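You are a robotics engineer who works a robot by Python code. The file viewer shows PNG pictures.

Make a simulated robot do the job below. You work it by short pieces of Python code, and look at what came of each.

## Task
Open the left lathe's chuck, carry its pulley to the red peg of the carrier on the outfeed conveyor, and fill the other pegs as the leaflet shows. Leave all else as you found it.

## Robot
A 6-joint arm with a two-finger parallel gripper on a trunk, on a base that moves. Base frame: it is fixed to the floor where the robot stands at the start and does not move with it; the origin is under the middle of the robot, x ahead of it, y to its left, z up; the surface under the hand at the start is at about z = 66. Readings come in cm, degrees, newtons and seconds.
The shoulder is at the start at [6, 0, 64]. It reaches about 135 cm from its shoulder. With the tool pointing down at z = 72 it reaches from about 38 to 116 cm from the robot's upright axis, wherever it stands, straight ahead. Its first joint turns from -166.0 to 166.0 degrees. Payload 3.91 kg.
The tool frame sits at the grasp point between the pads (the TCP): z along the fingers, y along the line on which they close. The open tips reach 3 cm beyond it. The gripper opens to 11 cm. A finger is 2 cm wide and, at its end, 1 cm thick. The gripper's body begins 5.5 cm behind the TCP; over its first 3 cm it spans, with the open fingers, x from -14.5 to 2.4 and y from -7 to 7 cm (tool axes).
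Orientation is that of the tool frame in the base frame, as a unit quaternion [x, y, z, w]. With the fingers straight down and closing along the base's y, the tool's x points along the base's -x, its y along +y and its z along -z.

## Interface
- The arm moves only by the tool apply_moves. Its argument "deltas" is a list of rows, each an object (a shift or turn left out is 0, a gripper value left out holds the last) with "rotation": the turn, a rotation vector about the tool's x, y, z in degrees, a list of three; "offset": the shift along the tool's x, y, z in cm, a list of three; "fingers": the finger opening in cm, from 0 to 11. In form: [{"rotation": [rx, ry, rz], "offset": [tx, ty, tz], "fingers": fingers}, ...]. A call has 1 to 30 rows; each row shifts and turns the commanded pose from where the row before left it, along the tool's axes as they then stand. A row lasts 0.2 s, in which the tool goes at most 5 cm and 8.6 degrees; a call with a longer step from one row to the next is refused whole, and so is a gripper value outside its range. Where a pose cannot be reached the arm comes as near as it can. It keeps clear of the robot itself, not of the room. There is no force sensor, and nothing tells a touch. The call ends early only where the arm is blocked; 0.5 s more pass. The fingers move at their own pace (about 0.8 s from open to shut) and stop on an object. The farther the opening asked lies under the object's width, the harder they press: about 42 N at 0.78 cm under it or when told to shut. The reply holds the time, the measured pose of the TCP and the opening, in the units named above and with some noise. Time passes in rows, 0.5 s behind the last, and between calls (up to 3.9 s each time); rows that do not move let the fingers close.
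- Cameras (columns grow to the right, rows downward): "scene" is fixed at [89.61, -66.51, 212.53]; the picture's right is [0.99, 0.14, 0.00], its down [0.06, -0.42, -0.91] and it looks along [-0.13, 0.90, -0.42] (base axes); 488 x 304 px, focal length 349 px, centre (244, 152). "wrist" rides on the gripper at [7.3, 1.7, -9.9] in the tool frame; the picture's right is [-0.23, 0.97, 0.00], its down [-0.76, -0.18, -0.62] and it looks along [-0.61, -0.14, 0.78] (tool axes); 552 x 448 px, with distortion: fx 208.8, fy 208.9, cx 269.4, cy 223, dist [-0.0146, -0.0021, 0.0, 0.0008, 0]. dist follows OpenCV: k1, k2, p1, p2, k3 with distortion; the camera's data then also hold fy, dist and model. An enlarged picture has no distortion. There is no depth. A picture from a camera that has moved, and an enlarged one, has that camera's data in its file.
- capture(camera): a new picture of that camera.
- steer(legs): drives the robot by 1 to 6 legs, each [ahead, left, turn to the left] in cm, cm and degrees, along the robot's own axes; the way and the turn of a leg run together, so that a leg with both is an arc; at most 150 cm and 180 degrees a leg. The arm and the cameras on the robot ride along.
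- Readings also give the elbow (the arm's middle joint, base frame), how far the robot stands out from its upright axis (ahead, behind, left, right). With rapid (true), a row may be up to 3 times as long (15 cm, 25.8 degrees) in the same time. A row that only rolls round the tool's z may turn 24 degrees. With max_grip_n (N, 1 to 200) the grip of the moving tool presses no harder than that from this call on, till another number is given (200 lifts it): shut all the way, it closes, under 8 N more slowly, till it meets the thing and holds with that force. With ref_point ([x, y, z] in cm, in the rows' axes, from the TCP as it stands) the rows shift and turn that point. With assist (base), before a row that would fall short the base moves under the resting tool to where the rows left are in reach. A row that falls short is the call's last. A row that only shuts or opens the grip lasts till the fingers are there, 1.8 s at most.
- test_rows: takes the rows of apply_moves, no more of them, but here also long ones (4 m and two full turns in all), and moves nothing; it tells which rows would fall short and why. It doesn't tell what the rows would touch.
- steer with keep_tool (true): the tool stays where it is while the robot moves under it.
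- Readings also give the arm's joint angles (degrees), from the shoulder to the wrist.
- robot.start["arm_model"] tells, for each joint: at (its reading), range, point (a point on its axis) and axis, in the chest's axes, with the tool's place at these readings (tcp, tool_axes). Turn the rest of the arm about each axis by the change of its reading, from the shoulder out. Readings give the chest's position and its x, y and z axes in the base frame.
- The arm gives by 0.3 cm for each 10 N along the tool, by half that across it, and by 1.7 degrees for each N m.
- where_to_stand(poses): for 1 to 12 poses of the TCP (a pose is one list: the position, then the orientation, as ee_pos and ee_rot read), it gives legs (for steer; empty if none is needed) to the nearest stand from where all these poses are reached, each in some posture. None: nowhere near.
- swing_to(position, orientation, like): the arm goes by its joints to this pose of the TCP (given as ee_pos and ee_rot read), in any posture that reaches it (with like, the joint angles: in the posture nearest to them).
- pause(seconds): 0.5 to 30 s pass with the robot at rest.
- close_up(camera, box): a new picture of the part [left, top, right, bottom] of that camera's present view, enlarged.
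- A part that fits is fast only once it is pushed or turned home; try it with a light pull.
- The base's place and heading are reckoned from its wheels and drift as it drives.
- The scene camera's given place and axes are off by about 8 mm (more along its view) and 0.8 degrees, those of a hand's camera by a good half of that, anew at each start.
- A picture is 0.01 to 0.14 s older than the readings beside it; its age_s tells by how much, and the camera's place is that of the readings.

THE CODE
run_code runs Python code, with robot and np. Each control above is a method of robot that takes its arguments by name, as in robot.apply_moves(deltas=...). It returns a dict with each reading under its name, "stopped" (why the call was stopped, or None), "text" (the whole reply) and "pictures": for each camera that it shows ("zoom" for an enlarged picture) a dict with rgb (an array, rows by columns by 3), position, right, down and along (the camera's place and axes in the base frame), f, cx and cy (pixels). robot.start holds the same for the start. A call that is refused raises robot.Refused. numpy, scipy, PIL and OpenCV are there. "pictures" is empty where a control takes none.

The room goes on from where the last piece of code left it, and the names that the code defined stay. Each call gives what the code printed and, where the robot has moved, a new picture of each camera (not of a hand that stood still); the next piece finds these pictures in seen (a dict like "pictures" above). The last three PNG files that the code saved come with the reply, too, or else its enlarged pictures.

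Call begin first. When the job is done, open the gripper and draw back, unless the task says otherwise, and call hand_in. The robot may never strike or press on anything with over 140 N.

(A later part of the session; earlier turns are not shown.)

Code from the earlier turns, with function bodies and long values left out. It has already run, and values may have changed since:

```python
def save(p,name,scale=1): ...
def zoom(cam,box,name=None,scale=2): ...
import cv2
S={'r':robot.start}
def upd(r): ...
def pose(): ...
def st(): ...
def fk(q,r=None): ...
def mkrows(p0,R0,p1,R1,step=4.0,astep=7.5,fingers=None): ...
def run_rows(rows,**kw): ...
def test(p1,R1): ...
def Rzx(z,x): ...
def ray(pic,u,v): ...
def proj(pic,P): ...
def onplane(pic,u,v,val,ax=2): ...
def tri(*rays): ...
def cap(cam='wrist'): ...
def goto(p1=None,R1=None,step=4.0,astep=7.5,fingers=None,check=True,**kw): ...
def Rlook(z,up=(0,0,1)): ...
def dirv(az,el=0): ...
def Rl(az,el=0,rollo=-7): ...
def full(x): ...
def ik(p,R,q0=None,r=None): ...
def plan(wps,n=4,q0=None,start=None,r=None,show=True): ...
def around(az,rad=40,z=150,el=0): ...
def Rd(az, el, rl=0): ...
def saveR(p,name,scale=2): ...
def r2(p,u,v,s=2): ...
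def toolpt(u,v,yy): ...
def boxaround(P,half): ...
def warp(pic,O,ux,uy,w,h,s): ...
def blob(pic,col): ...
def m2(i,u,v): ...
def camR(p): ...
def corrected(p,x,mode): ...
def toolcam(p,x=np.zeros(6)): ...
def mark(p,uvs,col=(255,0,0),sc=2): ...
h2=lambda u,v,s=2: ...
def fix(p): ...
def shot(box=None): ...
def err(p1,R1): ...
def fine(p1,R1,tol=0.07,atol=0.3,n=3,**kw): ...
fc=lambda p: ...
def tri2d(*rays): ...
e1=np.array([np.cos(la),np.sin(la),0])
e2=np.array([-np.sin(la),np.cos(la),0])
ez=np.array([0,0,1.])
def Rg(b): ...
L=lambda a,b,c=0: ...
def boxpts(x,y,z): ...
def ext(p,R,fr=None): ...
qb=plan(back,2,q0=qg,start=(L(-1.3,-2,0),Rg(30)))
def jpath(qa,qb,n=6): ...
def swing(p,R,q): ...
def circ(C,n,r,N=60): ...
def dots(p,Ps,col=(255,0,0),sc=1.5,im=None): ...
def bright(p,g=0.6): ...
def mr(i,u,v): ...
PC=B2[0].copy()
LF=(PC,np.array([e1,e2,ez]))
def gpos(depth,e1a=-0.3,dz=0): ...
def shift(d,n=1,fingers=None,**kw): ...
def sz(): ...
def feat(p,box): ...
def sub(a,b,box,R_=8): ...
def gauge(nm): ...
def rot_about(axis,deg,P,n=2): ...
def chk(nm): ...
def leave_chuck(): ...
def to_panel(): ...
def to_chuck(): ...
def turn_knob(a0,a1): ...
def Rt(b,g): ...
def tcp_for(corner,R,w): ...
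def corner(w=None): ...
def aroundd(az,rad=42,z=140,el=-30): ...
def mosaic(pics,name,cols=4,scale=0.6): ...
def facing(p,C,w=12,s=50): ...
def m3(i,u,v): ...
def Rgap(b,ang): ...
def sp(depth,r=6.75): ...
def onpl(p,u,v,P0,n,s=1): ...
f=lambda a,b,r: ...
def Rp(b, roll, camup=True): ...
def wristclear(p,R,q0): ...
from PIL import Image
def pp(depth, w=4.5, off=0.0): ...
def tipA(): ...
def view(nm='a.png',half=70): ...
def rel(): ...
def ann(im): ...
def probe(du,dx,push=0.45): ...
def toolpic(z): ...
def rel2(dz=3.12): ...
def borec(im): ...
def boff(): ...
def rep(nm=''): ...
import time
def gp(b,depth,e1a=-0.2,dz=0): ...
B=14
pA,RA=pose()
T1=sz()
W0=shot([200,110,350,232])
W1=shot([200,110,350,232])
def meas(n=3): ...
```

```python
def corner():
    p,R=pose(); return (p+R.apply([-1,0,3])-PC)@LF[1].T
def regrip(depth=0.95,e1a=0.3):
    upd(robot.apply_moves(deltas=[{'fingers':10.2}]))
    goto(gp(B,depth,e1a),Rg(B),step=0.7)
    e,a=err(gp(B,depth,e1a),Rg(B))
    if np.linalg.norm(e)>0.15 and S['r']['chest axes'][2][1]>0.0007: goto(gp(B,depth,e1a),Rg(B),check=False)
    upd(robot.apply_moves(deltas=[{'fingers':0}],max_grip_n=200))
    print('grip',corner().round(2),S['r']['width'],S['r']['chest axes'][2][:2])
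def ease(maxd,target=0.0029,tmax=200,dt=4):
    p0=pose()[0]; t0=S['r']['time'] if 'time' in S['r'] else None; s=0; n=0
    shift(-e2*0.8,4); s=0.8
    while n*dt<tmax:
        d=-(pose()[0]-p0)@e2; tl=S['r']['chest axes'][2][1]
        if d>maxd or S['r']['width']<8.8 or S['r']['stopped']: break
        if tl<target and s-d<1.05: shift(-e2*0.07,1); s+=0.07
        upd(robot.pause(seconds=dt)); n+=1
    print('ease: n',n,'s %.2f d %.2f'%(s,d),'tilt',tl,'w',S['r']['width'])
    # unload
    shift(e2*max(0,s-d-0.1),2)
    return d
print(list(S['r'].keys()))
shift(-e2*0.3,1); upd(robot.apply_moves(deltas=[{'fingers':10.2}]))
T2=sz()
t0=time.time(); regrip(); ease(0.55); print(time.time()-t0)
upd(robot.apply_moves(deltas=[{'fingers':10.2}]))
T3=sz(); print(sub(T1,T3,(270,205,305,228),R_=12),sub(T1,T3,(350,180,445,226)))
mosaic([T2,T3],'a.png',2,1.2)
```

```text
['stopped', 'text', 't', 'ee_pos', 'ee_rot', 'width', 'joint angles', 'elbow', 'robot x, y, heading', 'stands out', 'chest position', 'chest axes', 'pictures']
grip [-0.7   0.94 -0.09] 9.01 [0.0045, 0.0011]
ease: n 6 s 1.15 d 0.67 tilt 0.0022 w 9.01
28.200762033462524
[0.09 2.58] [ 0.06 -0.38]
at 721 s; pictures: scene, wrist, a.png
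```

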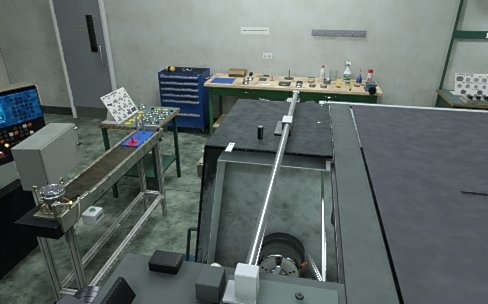

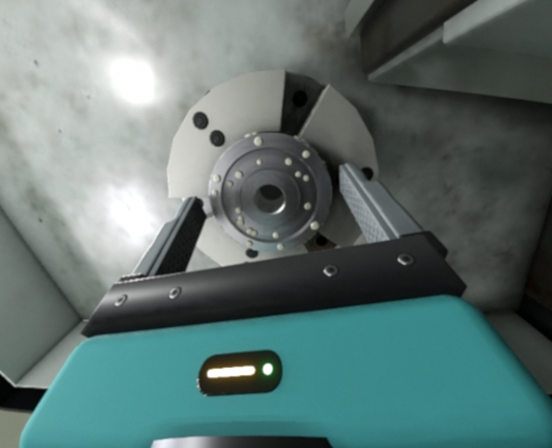

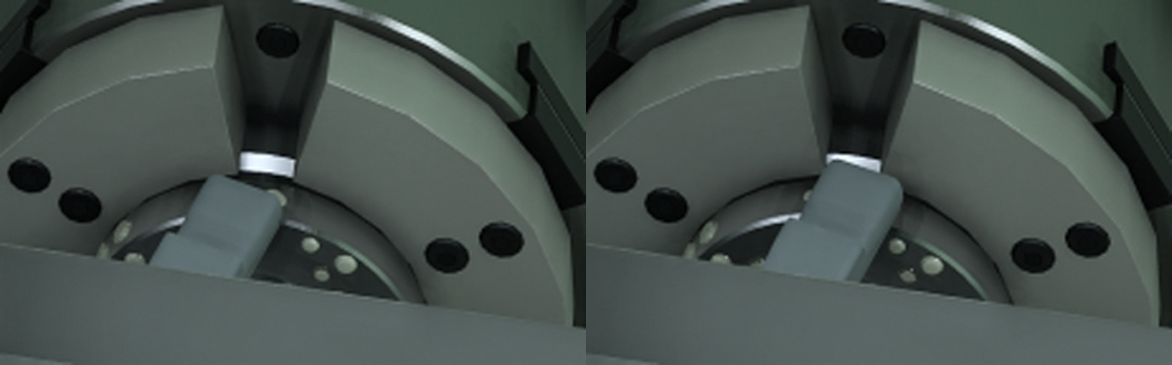

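```python
def out_of_chuck():
    upd(robot.apply_moves(deltas=[{'fingers':11}]))
    goto(gp(B,-0.7,0.0),Rg(B),step=1)
    goto(gp(B,-0.8)-e1*4,Rg(B),step=2)
    leave_chuck()
def into_chuck(front=True):
    if front:
        for w in [([24,-30,124],Rd(-20,-20)),([31,-12,122],Rd(-15,-30)),([42,8,120],Rd(0,-30))]: goto(*w)
    swing(L(-42,-22,12),Rg(48),qb)
    for w in [(L(-28,-17,3),Rg(44)),(L(-15,-10,0),Rg(38)),(L(-7,-7,0),Rg(34))]: goto(*w,step=3)
    goto(gp(B,-0.8)-e1*4,Rg(B),step=2,astep=4)
    fine(gp(B,-0.6),Rg(B),step=1.5)
out_of_chuck(); to_panel()
Ta=sz()
kz=turn_knob(0,60); upd(robot.pause(seconds=3))
Tb=sz()
print(sub(Ta,Tb,(270,195,305,228)),sub(Ta,Tb,(350,180,445,226)),sub(Ta,Tb,(0,125,90,195)) if False else '')
mosaic([Ta,Tb,kz['rgb'][::-1,::-1]],'a.png',2,1)
```

```text
err [ 0.12  0.07 -0.05] [0.13 0.31 0.08] w 3.45
knob 0.89 0.89 (array([0.08, 0.02, 0.04]), array([ 0.24, -0.27,  0.08]))
[ 0.02 -0.03] [ 0.   -0.01]
at 757 s; pictures: scene, wrist, a.png
```

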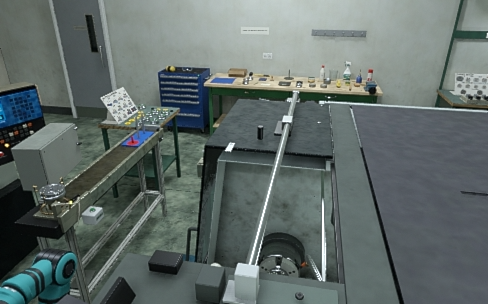

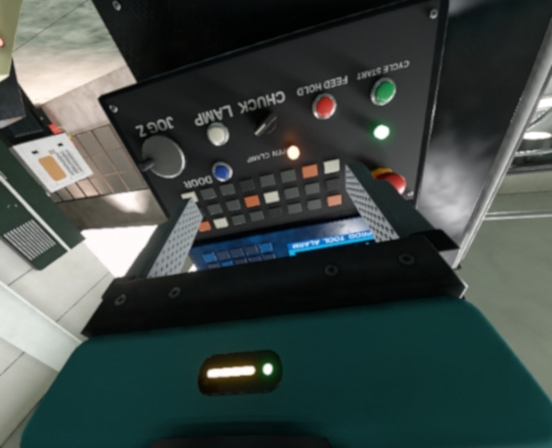

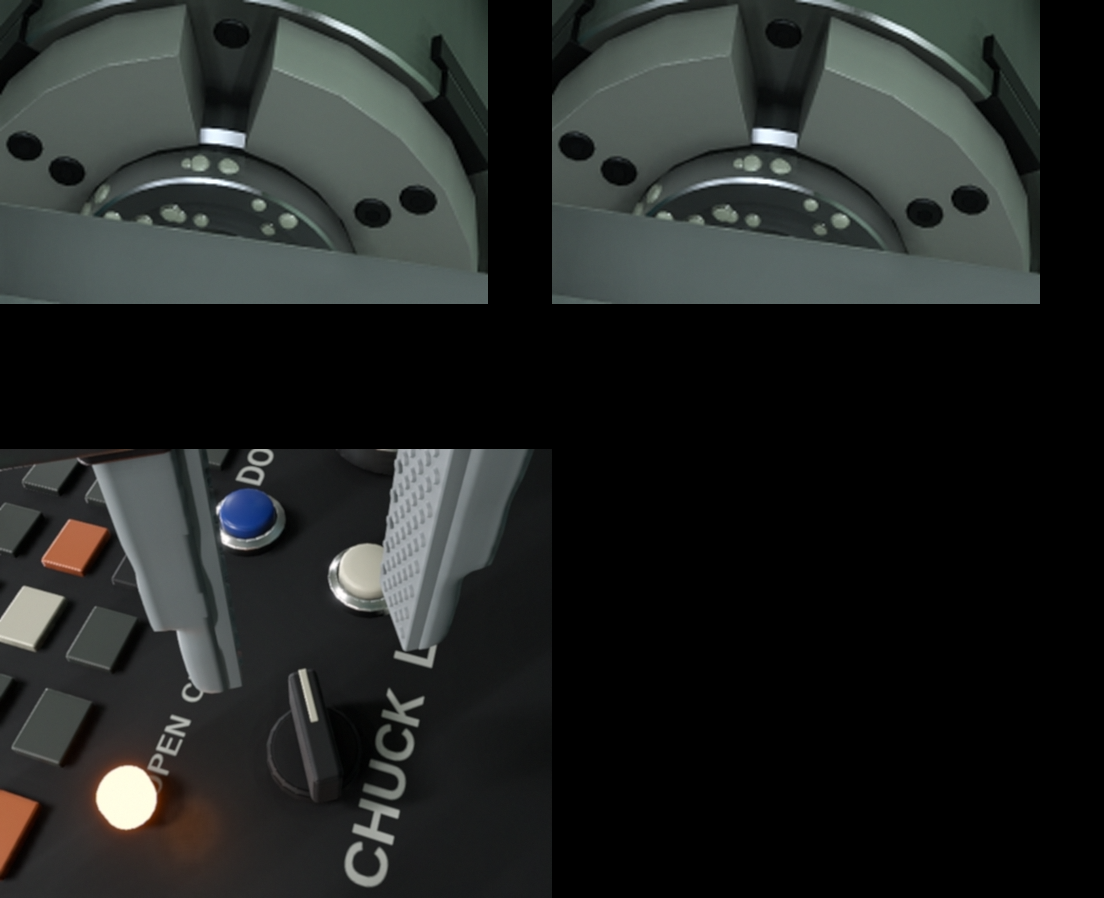

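```python
goto([25,-42,121],Rd(-12,-8)); into_chuck()
Ta=sz()
regrip(); shift(-e2*0.8,4); gauge('p'); upd(robot.pause(seconds=10)); gauge('p'); shift(e2*0.7,2)
upd(robot.apply_moves(deltas=[{'fingers':11}])); goto(gp(B,-0.6),Rg(B),step=1)
Tb=sz()
print(sub(Ta,Tb,(270,195,305,228)),sub(Ta,Tb,(350,180,445,226)),sub(Ta,Tb,(10,125,90,195)),sub(Ta,Tb,(85,175,115,205)))
mosaic([Ta,Tb],'a.png',2,1)
```

```text
err [ 0.19 -0.1  -0.04] [-0.32  0.05  0.21] w 10.99
grip [-0.62  0.96 -0.06] 8.99 [0.0045, 0.0011]
p pos [0.76 0.09 0.05] w 8.99 tilt [0.0049, 0.0025] yaw 0.0009 [-14.6, 19.1, 0.0, 89.3, -78.5, -59.0, -21.7] None
p pos [ 0.49 -0.25 -0.02] w 8.99 tilt [0.0046, 0.0026] yaw 0.0001 [-14.4, 19.1, 0.0, 89.3, -78.8, -59.5, -21.5] None
[-0.17  0.33] [0.06 0.15] [ 0.07 -0.16] [0.01 0.09]
at 795 s; pictures: scene, wrist, a.png
```

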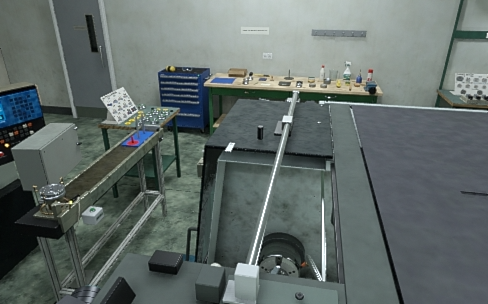

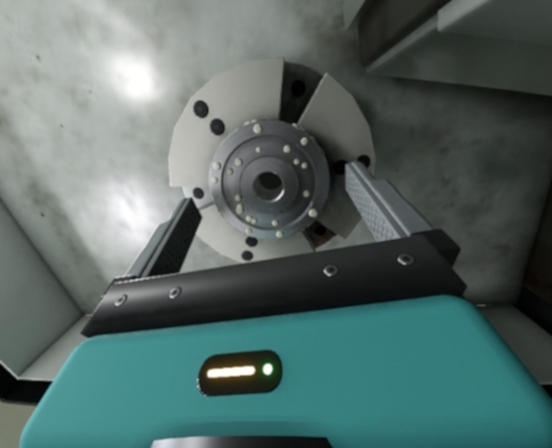

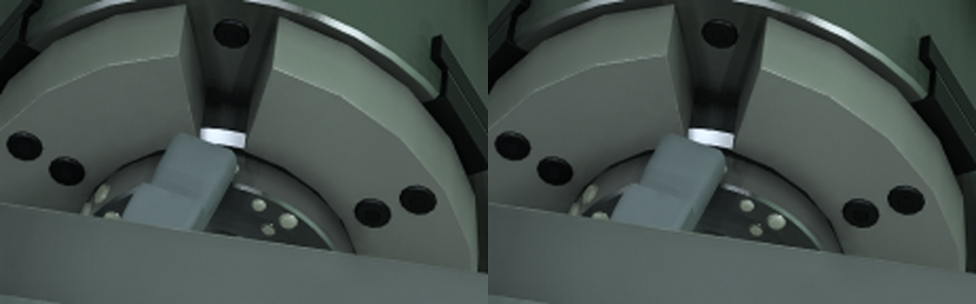

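```python
out_of_chuck(); to_panel()
Ta=sz()
kz=turn_knob(60,0); upd(robot.pause(seconds=3))
Tb=sz()
print(sub(Ta,Tb,(270,195,305,228)),sub(Ta,Tb,(350,180,445,226)))
goto([14,-40,110],Rd(-20,-15)); st()
a=shot(); saveR(bright(a),'b.png',2)
mosaic([Ta,Tb,kz['rgb'][::-1,::-1]],'a.png',2,1)
```

```text
err [ 0.16 -0.04 -0.15] [-0.12  0.07  0.07] w 3.55
knob 0.9 0.9 (array([ 0.03,  0.03, -0.14]), array([0.12, 0.23, 0.09]))
[-0.01 -0.01] [ 0.   -0.01]
t 833.1 pos [14.09, -39.91, 109.83] rot [0.136, 0.779, -0.103, 0.603] w 10.99 
 q [108.0, -24.0, 0.0, 124.0, 75.9, 85.9, -99.1] base [-0.11, -0.08, -0.0] elbow [12.09, 18.74, 119.89] out [30.5, 30.5, 30.5, 47.0] stopped None
at 833 s; pictures: scene, wrist, b.png, a.png
```

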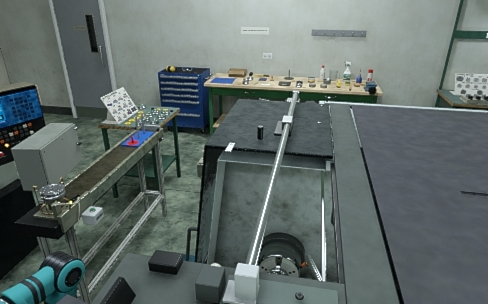

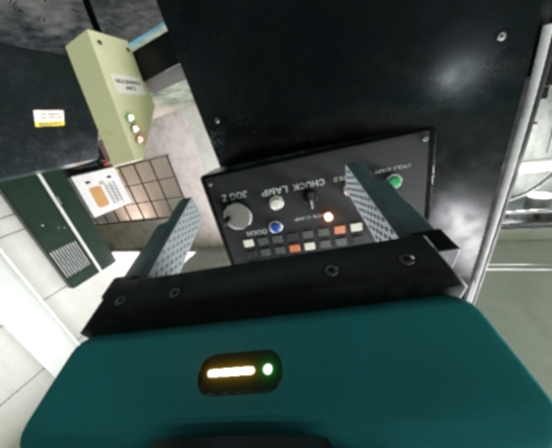

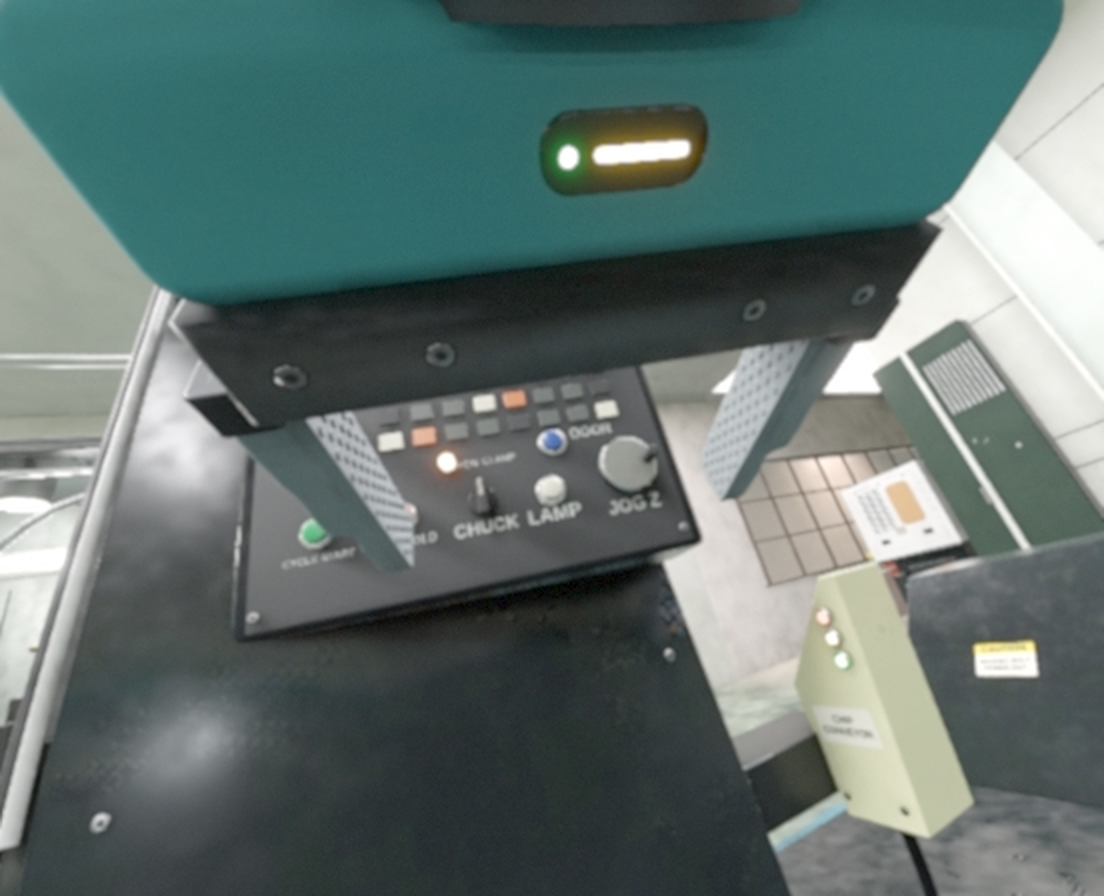

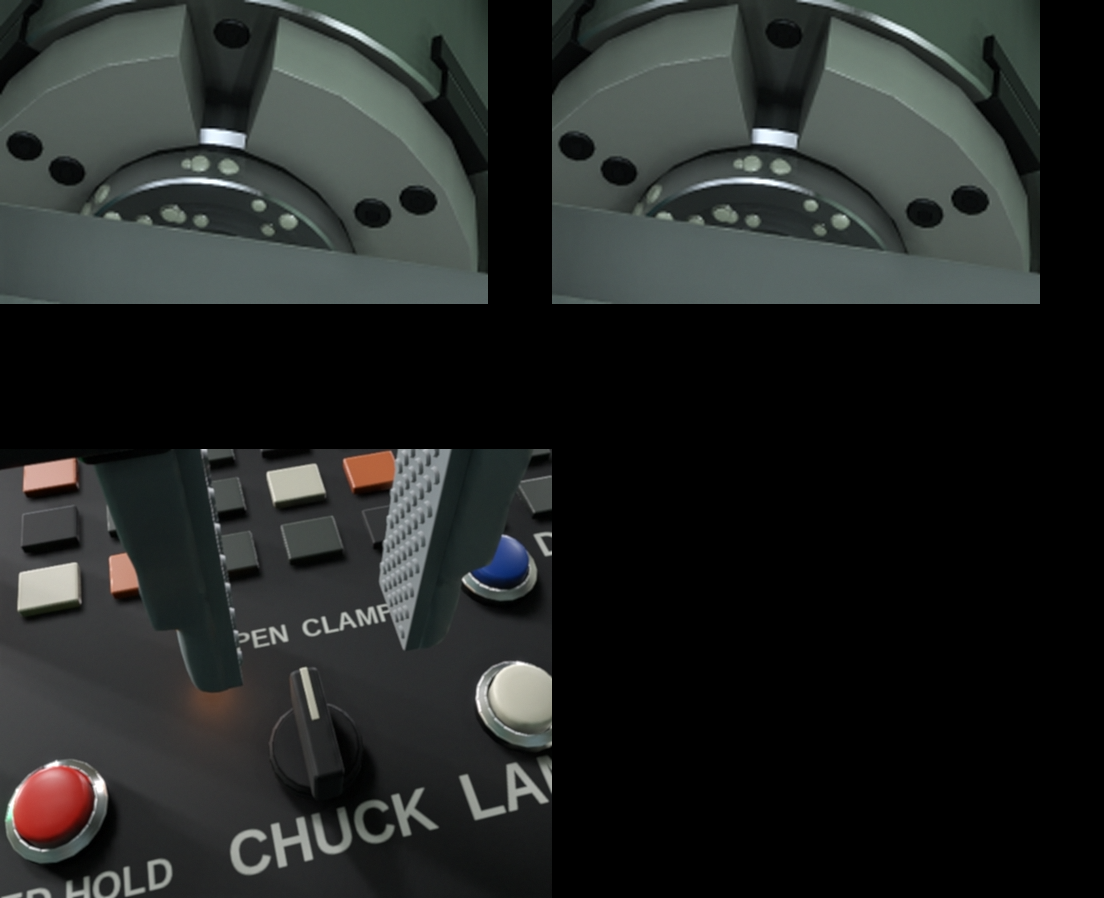

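```python
pics=[]
goto([10,-42,115],Rd(-50,-40)); pics.append(shot())
goto([20,-35,115],Rd(-10,-65)); pics.append(shot())
goto([31,-12,120],Rd(0,-65)); pics.append(shot())
goto([36,18,120],Rd(25,-60)); pics.append(shot()); st()
mosaic([bright(p)['rgb'][::-1,::-1][150:] for p in pics],'a.png',2,1.4)
```

```text
t 842.7 pos [36.09, 18.29, 120.08] rot [-0.211, 0.943, 0.057, 0.251] w 10.99 
 q [-33.9, -30.4, 0.0, 103.4, -4.4, 77.3, 8.5] base [-0.11, -0.08, -0.0] elbow [-15.52, -14.54, 117.45] out [42.8, 30.5, 30.5, 30.5] stopped None
at 843 s; pictures: scene, wrist, a.png
```

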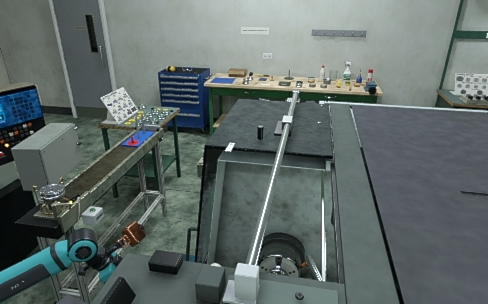

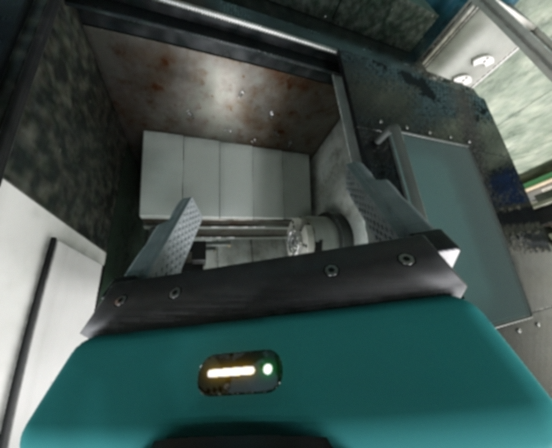

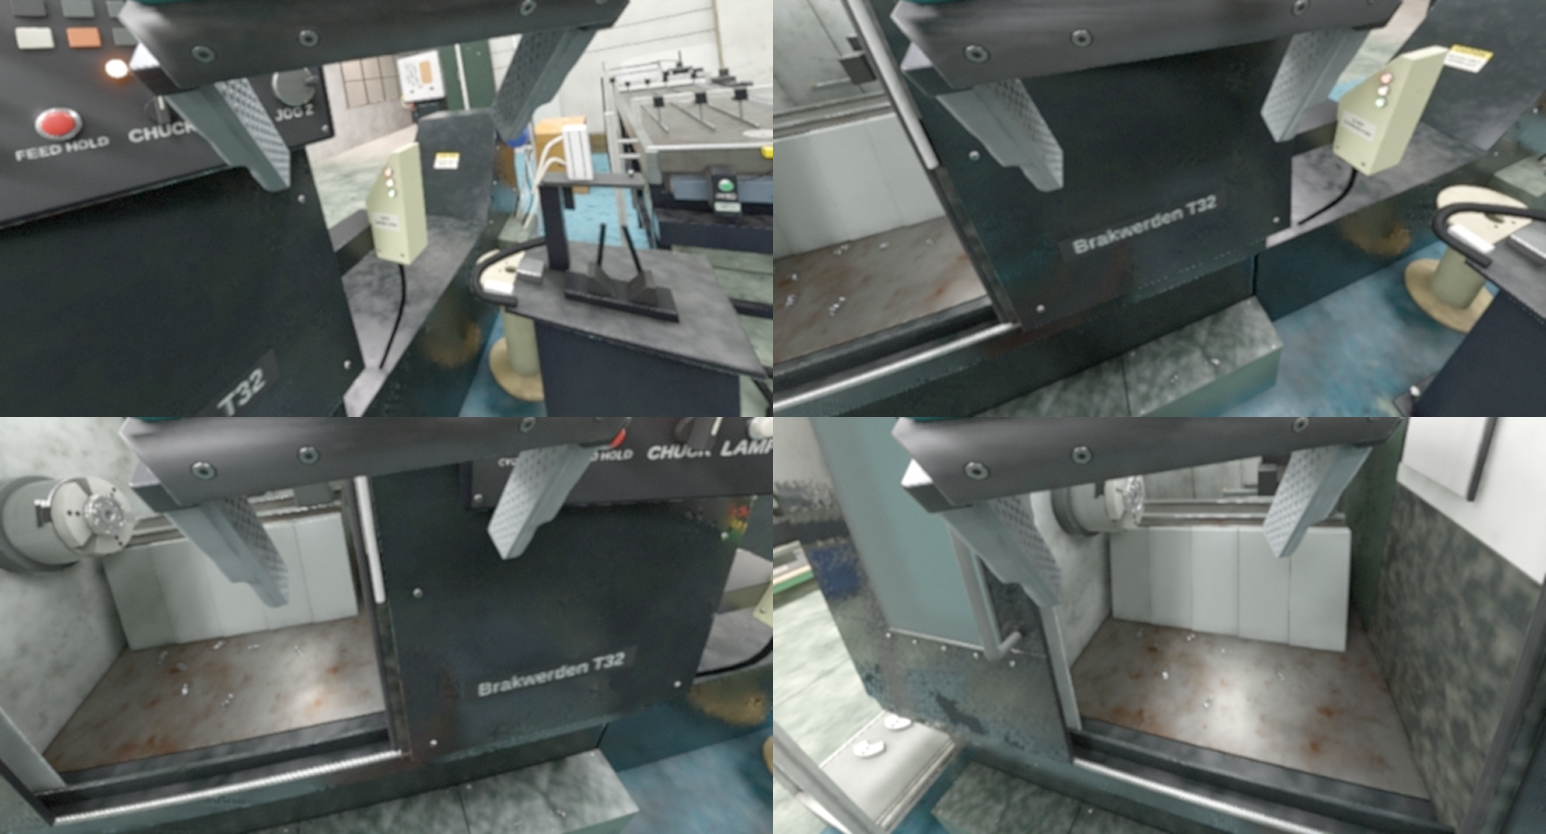

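```python
def m2(u,v,k):  # mosaic coordinate to picture k pixel
    u=(u-(k%2)*773)/1.4; v=(v-(k//2)*417)/1.4+150
    return ray(pics[k],551-u,447-v)
print(tri(m2(1255,298,1),m2(598,750,2)))
print(tri(m2(1280,343,1),m2(638,815,2)))
for w in [([36,25,125],Rd(35,-30)),([18,42,130],Rd(70,-30)),([0,45,135],Rd(90,-55))]: goto(*w)
st(); a=shot()
im=bright(a)['rgb']; im=cv2.resize(im,None,fx=2,fy=2,interpolation=cv2.INTER_CUBIC)
for x,c in [(-22.5,(255,0,0)),(38.5,(255,0,0))]:
    for z in (0,35):
        im=dots(a,np.array([[x,y,z] for y in range(30,260,4)]),col=c if z==0 else (0,0,255),sc=2,im=im)
Image.fromarray(im[::-1,::-1]).save('a.png')
```

```text
(array([ 51.78, -67.51,  23.83]), [0.21, 0.21])
(array([ 37.29, -64.59,  27.42]), [0.58, 0.58])
t 848.5 pos [0.15, 45.21, 134.99] rot [-0.673, 0.676, 0.212, 0.213] w 10.99 
 q [-100.2, -16.4, 0.0, 78.5, -6.0, 83.4, 9.2] base [-0.11, -0.08, -0.0] elbow [8.26, -11.88, 122.32] out [30.5, 30.5, 53.5, 30.5] stopped None
at 849 s; pictures: scene, wrist, a.png
```

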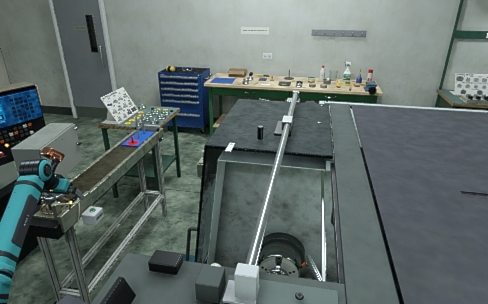

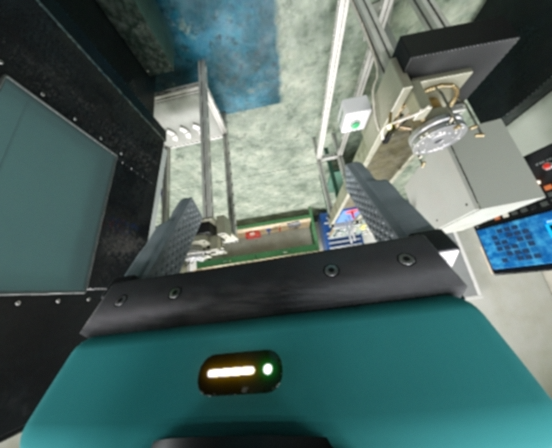

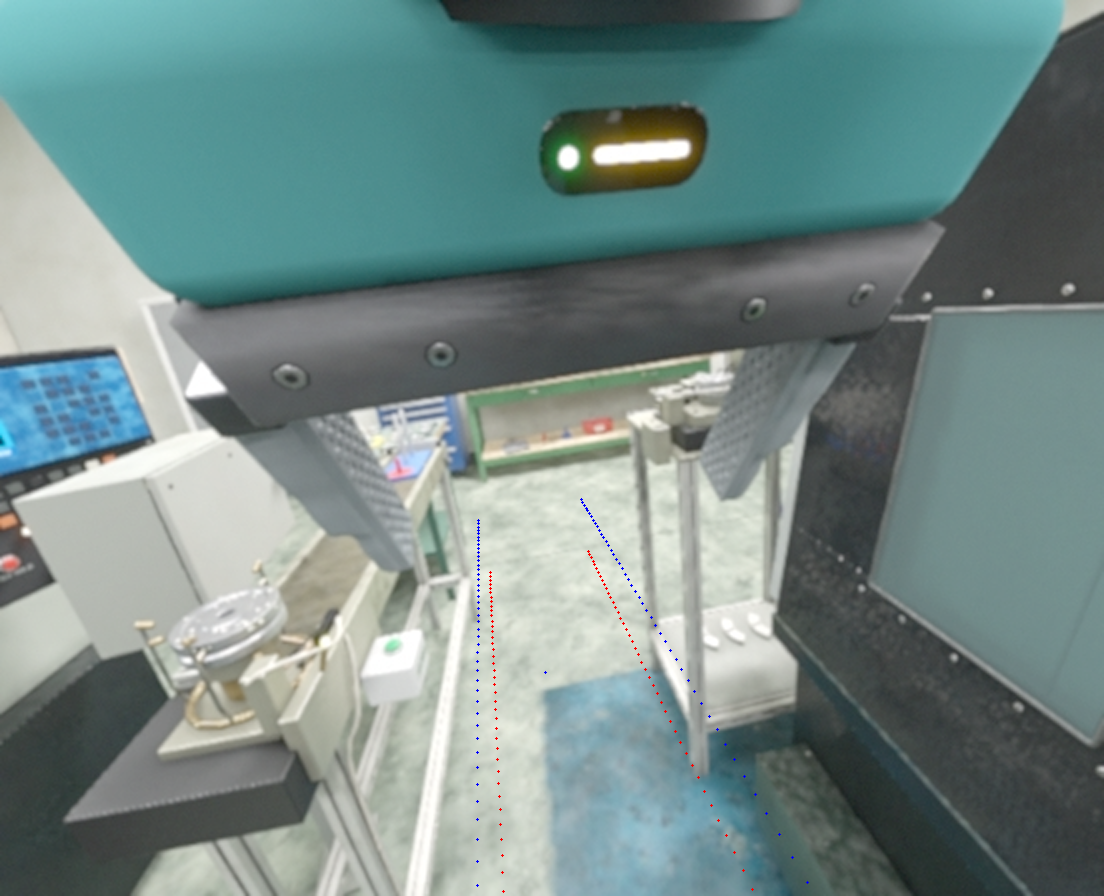

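```python
A=a
def rr(p,u,v,s=2): return ray(p,551-(u+.5)/s+.5,447-(v+.5)/s+.5)
def onz(o_d,z): o,d=o_d; return o+d*(z-o[2])/d[2]
print('gauge foot',onz(rr(A,700,772),0), 'conv foot',onz(rr(A,468,632),0), onz(rr(A,434,628),0))
goto([-12,48,120],Rd(90,-62)); st(); Bp=shot(); saveR(bright(Bp),'a.png',2)
sc=zoom('scene',[20,130,220,304]); save(sc,'b.png',2)
```

```text
gauge foot [ 39.95 119.25   0.  ] conv foot [-34.16 209.74   0.  ] [-51.43 218.73   0.  ]
t 850.1 pos [-12.42, 47.77, 119.99] rot [0.687, -0.685, -0.174, -0.171] w 10.99 
 q [-116.0, -14.6, 0.0, 92.9, -12.2, 76.2, 26.2] base [-0.11, -0.08, -0.0] elbow [10.71, -9.14, 122.56] out [30.5, 30.5, 57.7, 30.5] stopped None
at 850 s; pictures: scene, wrist, a.png, b.png
```

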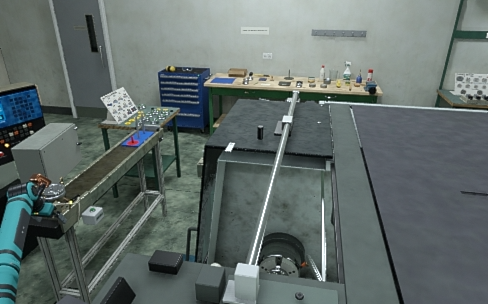

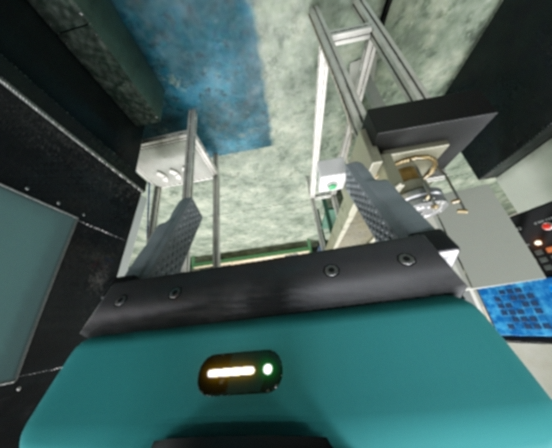

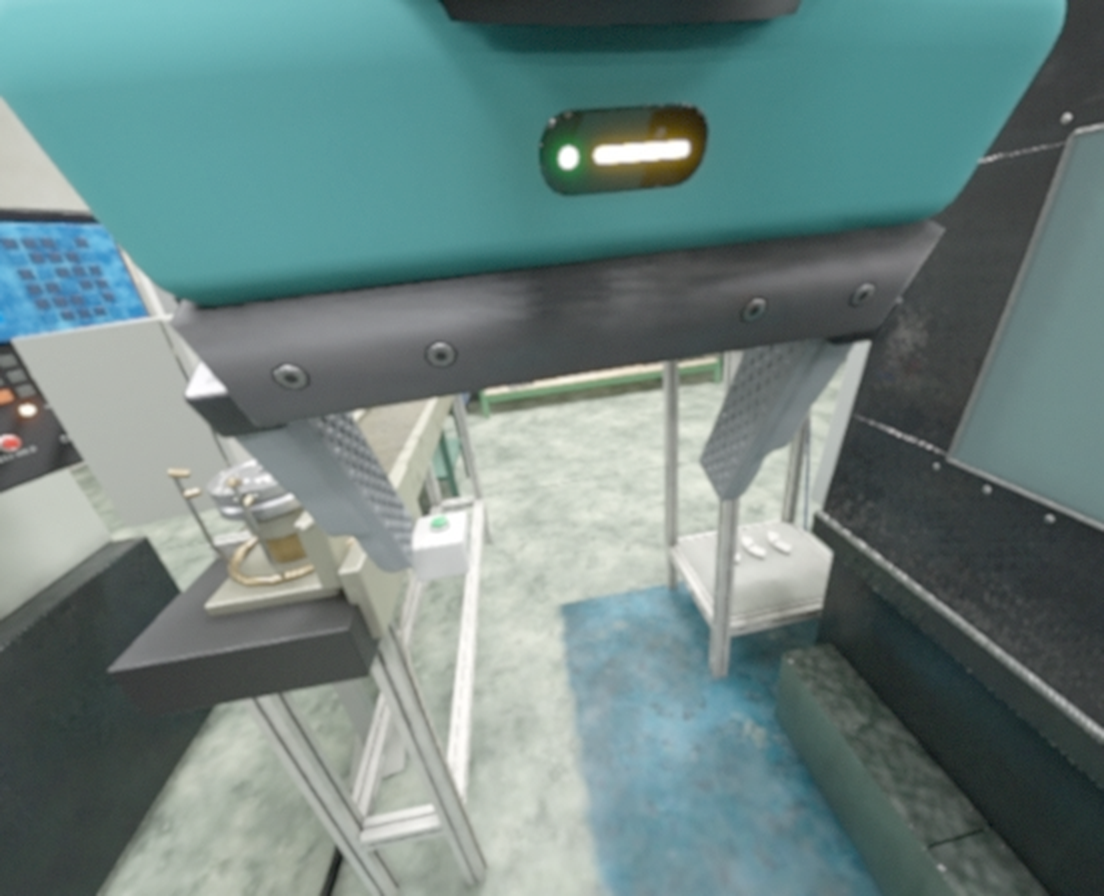

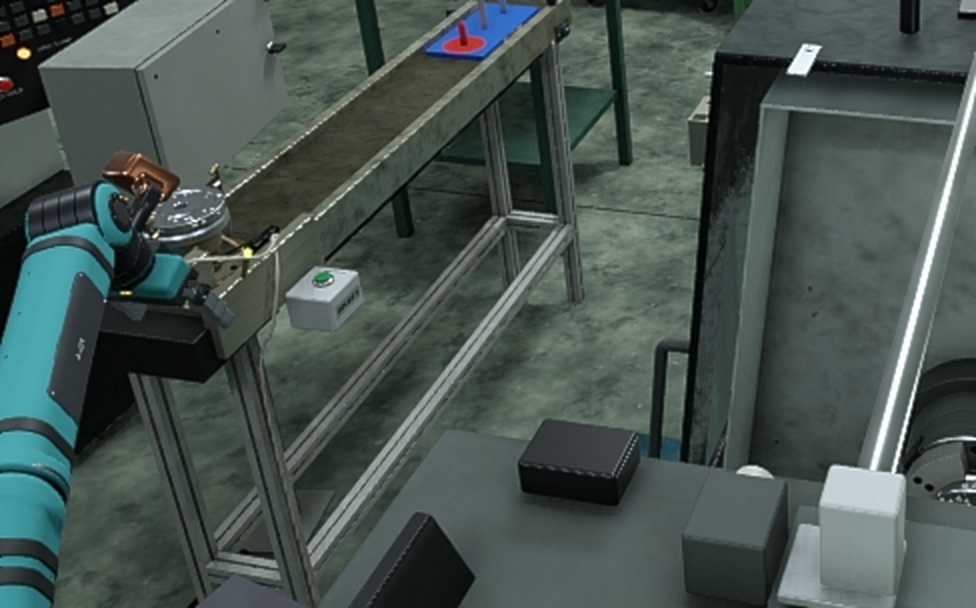

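```python
print('gauge foot',onz(rr(Bp,712,676),0),onz(rr(Bp,670,584),0),'conv near foot',onz(rr(Bp,486,876),0),'far',onz(rr(Bp,490,542),0),'tank',onz(rr(Bp,778,712),0))
z1=zoom('scene',[76,200,112,226]); z2=zoom('scene',[50,120,90,150]); z3=zoom('scene',[215,95,345,175]); z4=zoom('scene',[150,180,300,304])
mosaic([bright(z) for z in (z1,z2,z3,z4)],'a.png',2,1.3)
```

```text
gauge foot [ 36.95 119.22   0.  ] [ 41.68 161.54   0.  ] conv near foot [-36.54  87.49   0.  ] far [-30.57 217.41  -0.  ] tank [ 49.08 103.41   0.  ]
at 850 s; pictures: a.png
```

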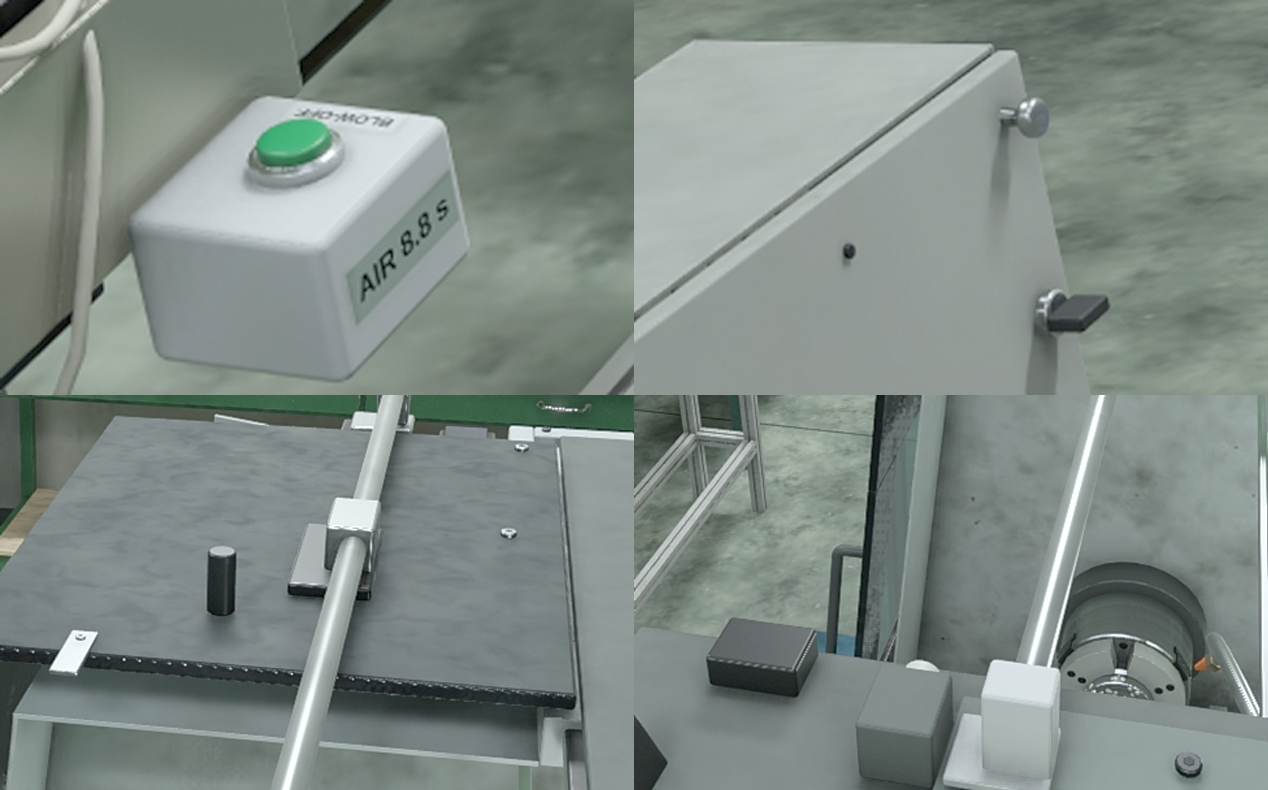

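```python
goto([3,45,135],Rd(90,-55))
def drive(legs,**kw):
    r=upd(robot.steer(legs=[[float(v) for v in l] for l in legs],**kw)); print(r['robot x, y, heading'],r['stopped'],r['t']); return r
drive([[1.5,55,0]])
a=shot(); saveR(bright(a),'a.png',1.5)
drive([[0,45,0]])
b=shot(); saveR(bright(b),'b.png',1.5)
```

```text
[1.57, 53.93, 0.3] None 855.1
[1.55, 98.83, 0.1] None 857.9
at 858 s; pictures: scene, wrist, a.png, b.png
```

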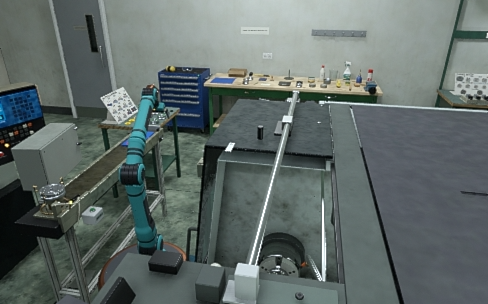

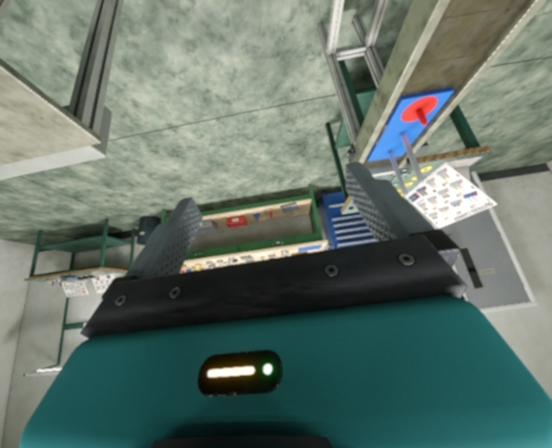

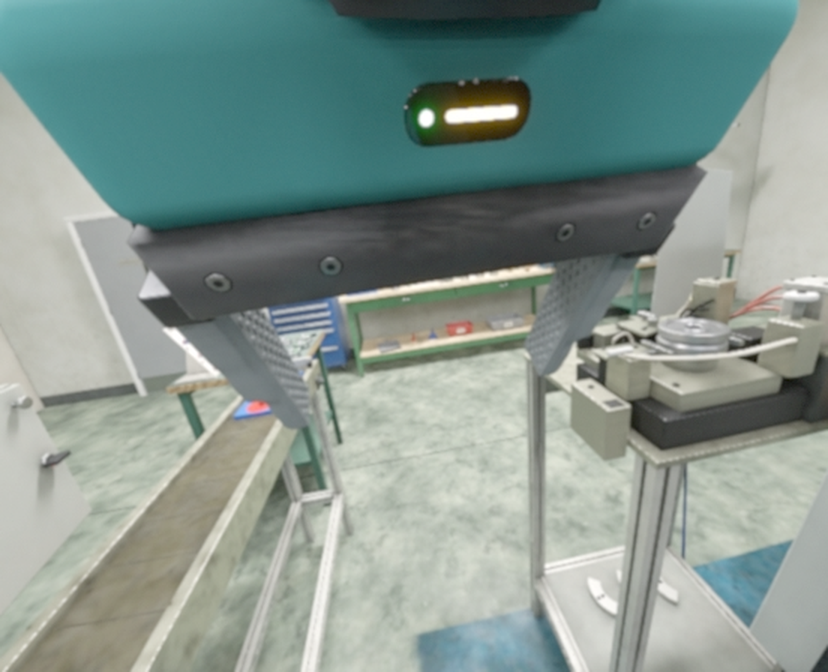

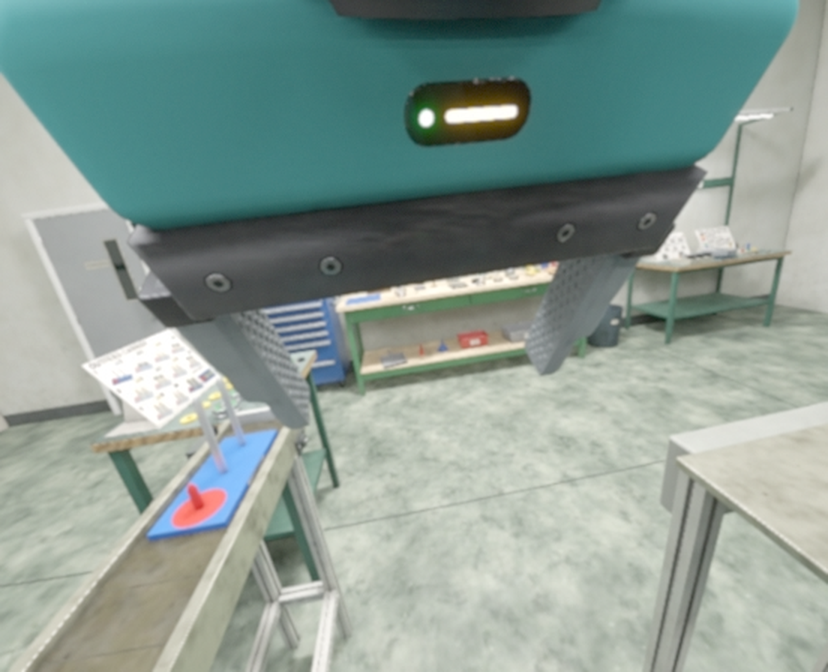

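```python
drive([[1,45,0]]); drive([[6,70,0]])
def bp(x,y,z):
    bx,by,h=S['r']['robot x, y, heading']; c,s=np.cos(np.radians(h)),np.sin(np.radians(h)); return np.array([bx+c*x-s*y,by+s*x+c*y,z])
wps=[(bp(-20,42,138),Rd(120,-55)),(bp(-38,30,140),Rd(150,-65))]
plan(wps,n=2)
for w in wps: goto(*w)
st(); a=shot(); saveR(bright(a,0.8),'a.png',2)
```

```text
[2.64, 144.3, 0.1] None 860.9
[8.61, 212.15, -0.6] None 864.7
[-109.  -16.   76.   -2.   85.    4.] err 0.0 elbow [ 18. 202. 122.] wrist [  3. 244. 153.]
[-122.  -12.   71.   -1.   86.    1.] err 0.0 elbow [ 18. 206. 123.] wrist [ -5. 244. 155.]
-
[-134.   -8.   66.    0.   93.   -1.] err 0.0 elbow [ 17. 210. 123.] wrist [-13. 241. 157.]
[-145.   -2.   57.    2.  100.   -5.] err 0.0 elbow [ 13. 214. 123.] wrist [-22. 238. 159.]
-
t 868.7 pos [-28.97, 242.57, 140.01] rot [0.944, -0.249, -0.21, -0.056] w 10.99 
 q [-144.9, -2.4, 0.0, 57.3, 2.4, 100.1, -5.0] base [8.6, 212.13, -0.6] elbow [13.38, 213.58, 123.28] out [30.5, 49.3, 36.6, 30.5] stopped None
at 869 s; pictures: scene, wrist, a.png
```

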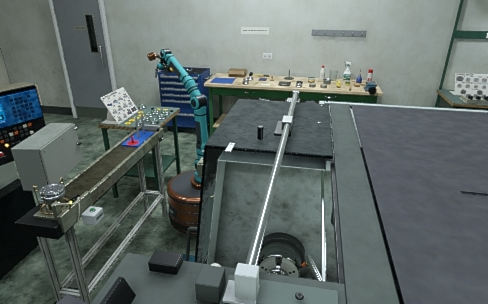

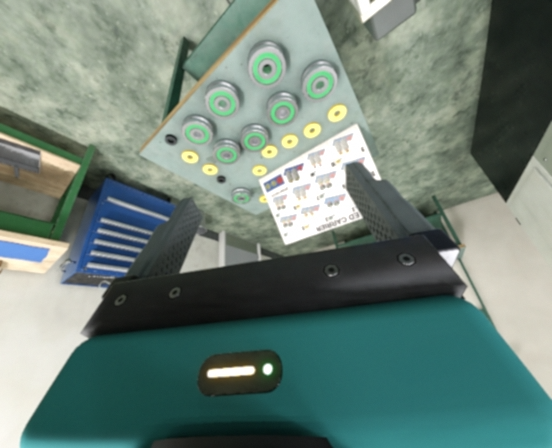

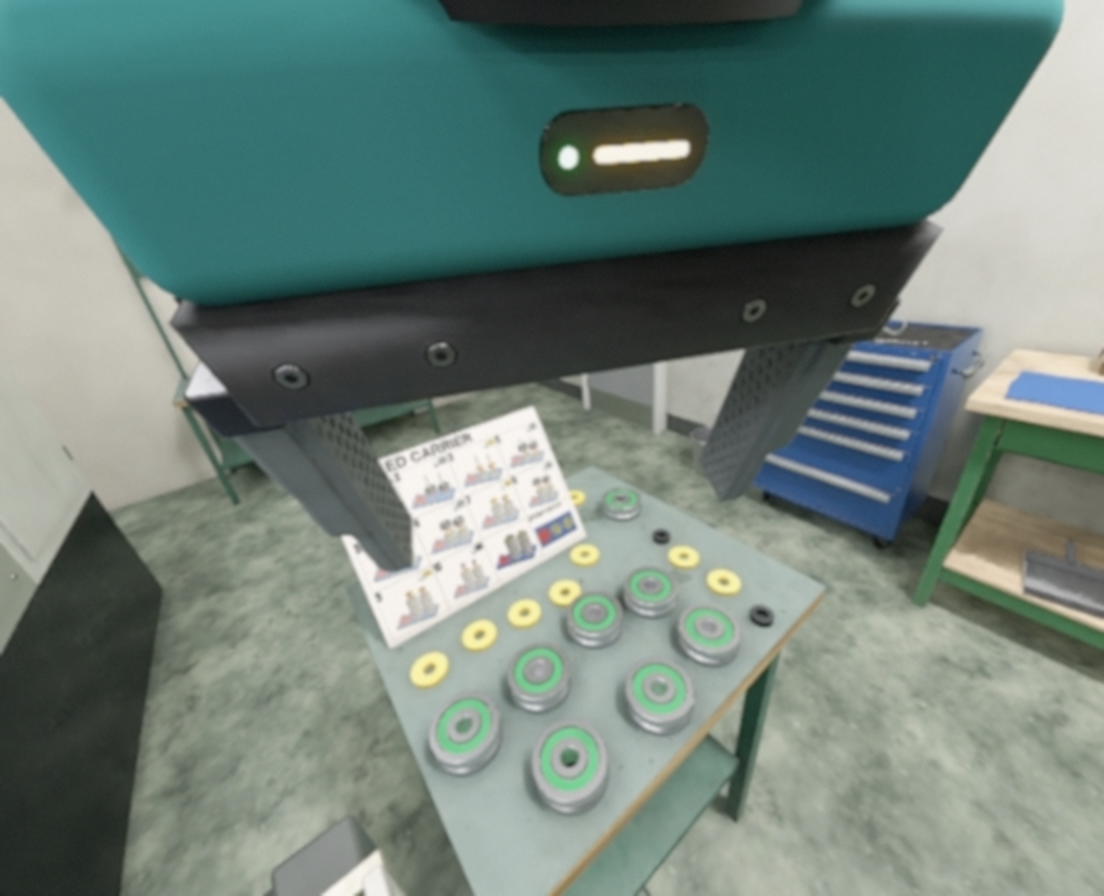

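```python
goto([-38,252,132],Rd(170,-48)); st()
a=shot(); saveR(bright(a,0.8),'a.png',2)
```

```text
t 870.1 pos [-37.88, 251.89, 132.17] rot [0.929, -0.083, -0.359, -0.03] w 10.99 
 q [-136.8, -0.4, 0.0, 69.2, 22.6, 75.2, -32.1] base [8.6, 212.13, -0.6] elbow [11.54, 215.47, 123.19] out [30.5, 53.9, 46.2, 30.5] stopped None
at 870 s; pictures: scene, wrist, a.png
```

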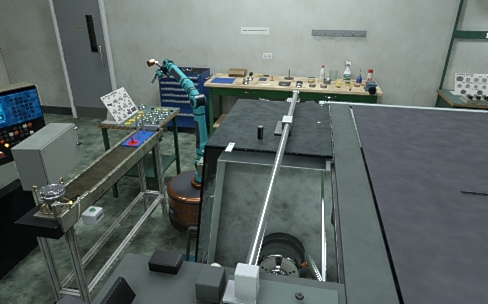

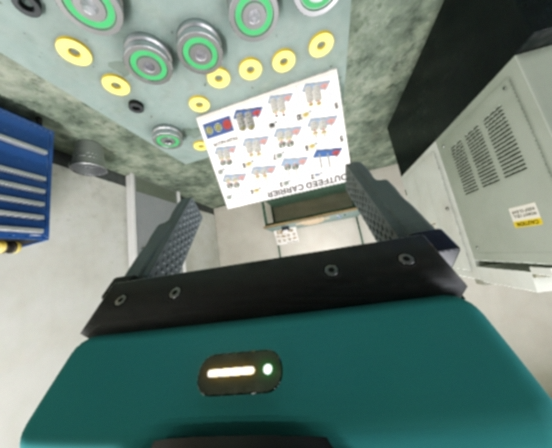

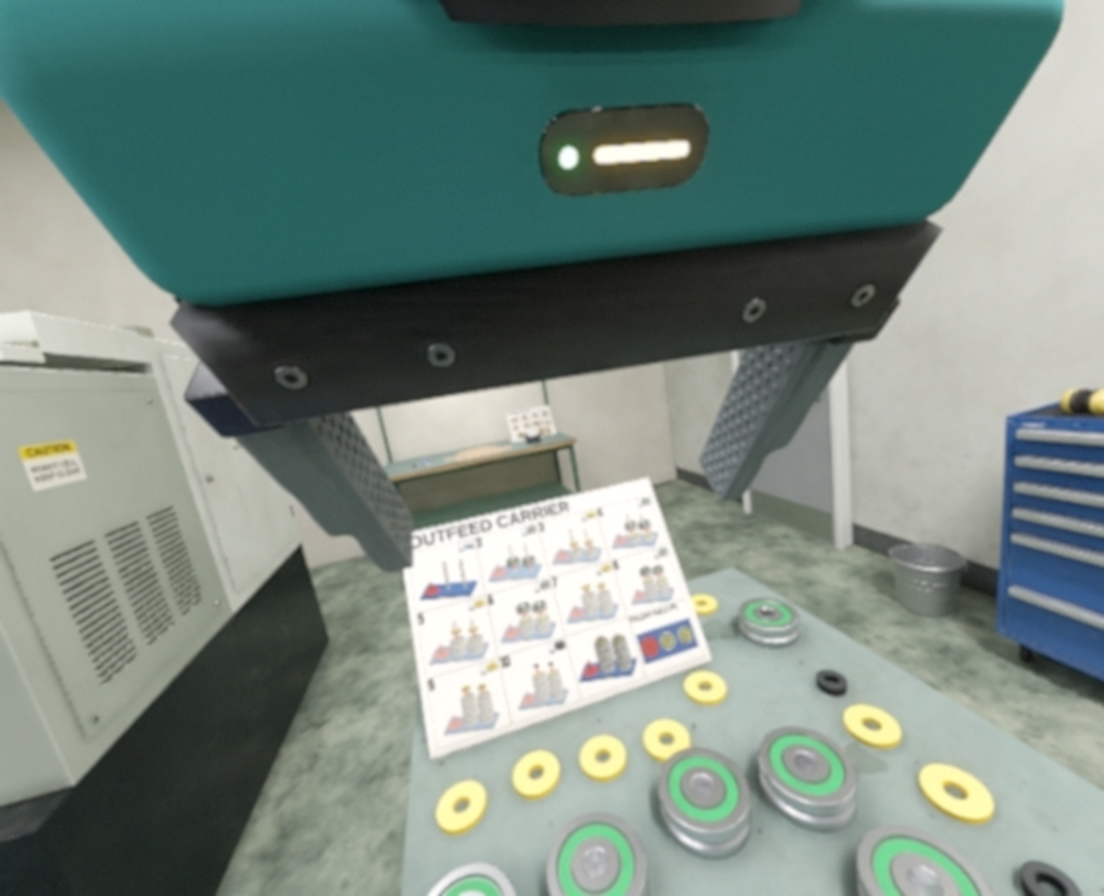

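```python
cs=np.array([[398,533],[648,478],[711,660],[432,760]],float)  # TL,TR,BR,BL in the rotated 2x picture
rays=[rr(a,u,v) for u,v in cs]
D=np.array([d for o,d in rays]); O=rays[0][0]
W,H=1600,1200
zs=[shot(b) for b in ([265,125,365,206],[185,130,290,215],[265,60,365,141],[185,80,290,165])]
Hm=cv2.getPerspectiveTransform(np.float32([[20,20],[W-20,20],[W-20,H-20],[20,H-20]]),np.float32([proj(zs[0],O+d*50)[0] for d in D]))
out=np.zeros((H,W,3),np.uint8)
for z in zs:
    Hm=cv2.getPerspectiveTransform(np.float32([[20,20],[W-20,20],[W-20,H-20],[20,H-20]]),np.float32([proj(z,O+d*50)[0] for d in D]))
    w_=cv2.warpPerspective(z['rgb'],Hm,(W,H),flags=cv2.INTER_CUBIC|cv2.WARP_INVERSE_MAP)
    m=cv2.erode(cv2.warpPerspective(np.ones(z['rgb'].shape[:2],np.uint8),Hm,(W,H),flags=cv2.INTER_NEAREST|cv2.WARP_INVERSE_MAP),np.ones((9,9)))>0
    out[m]=w_[m]
Image.fromarray(out).save('a.png'); LEAF=out
```

```text
at 870 s; pictures: a.png
```

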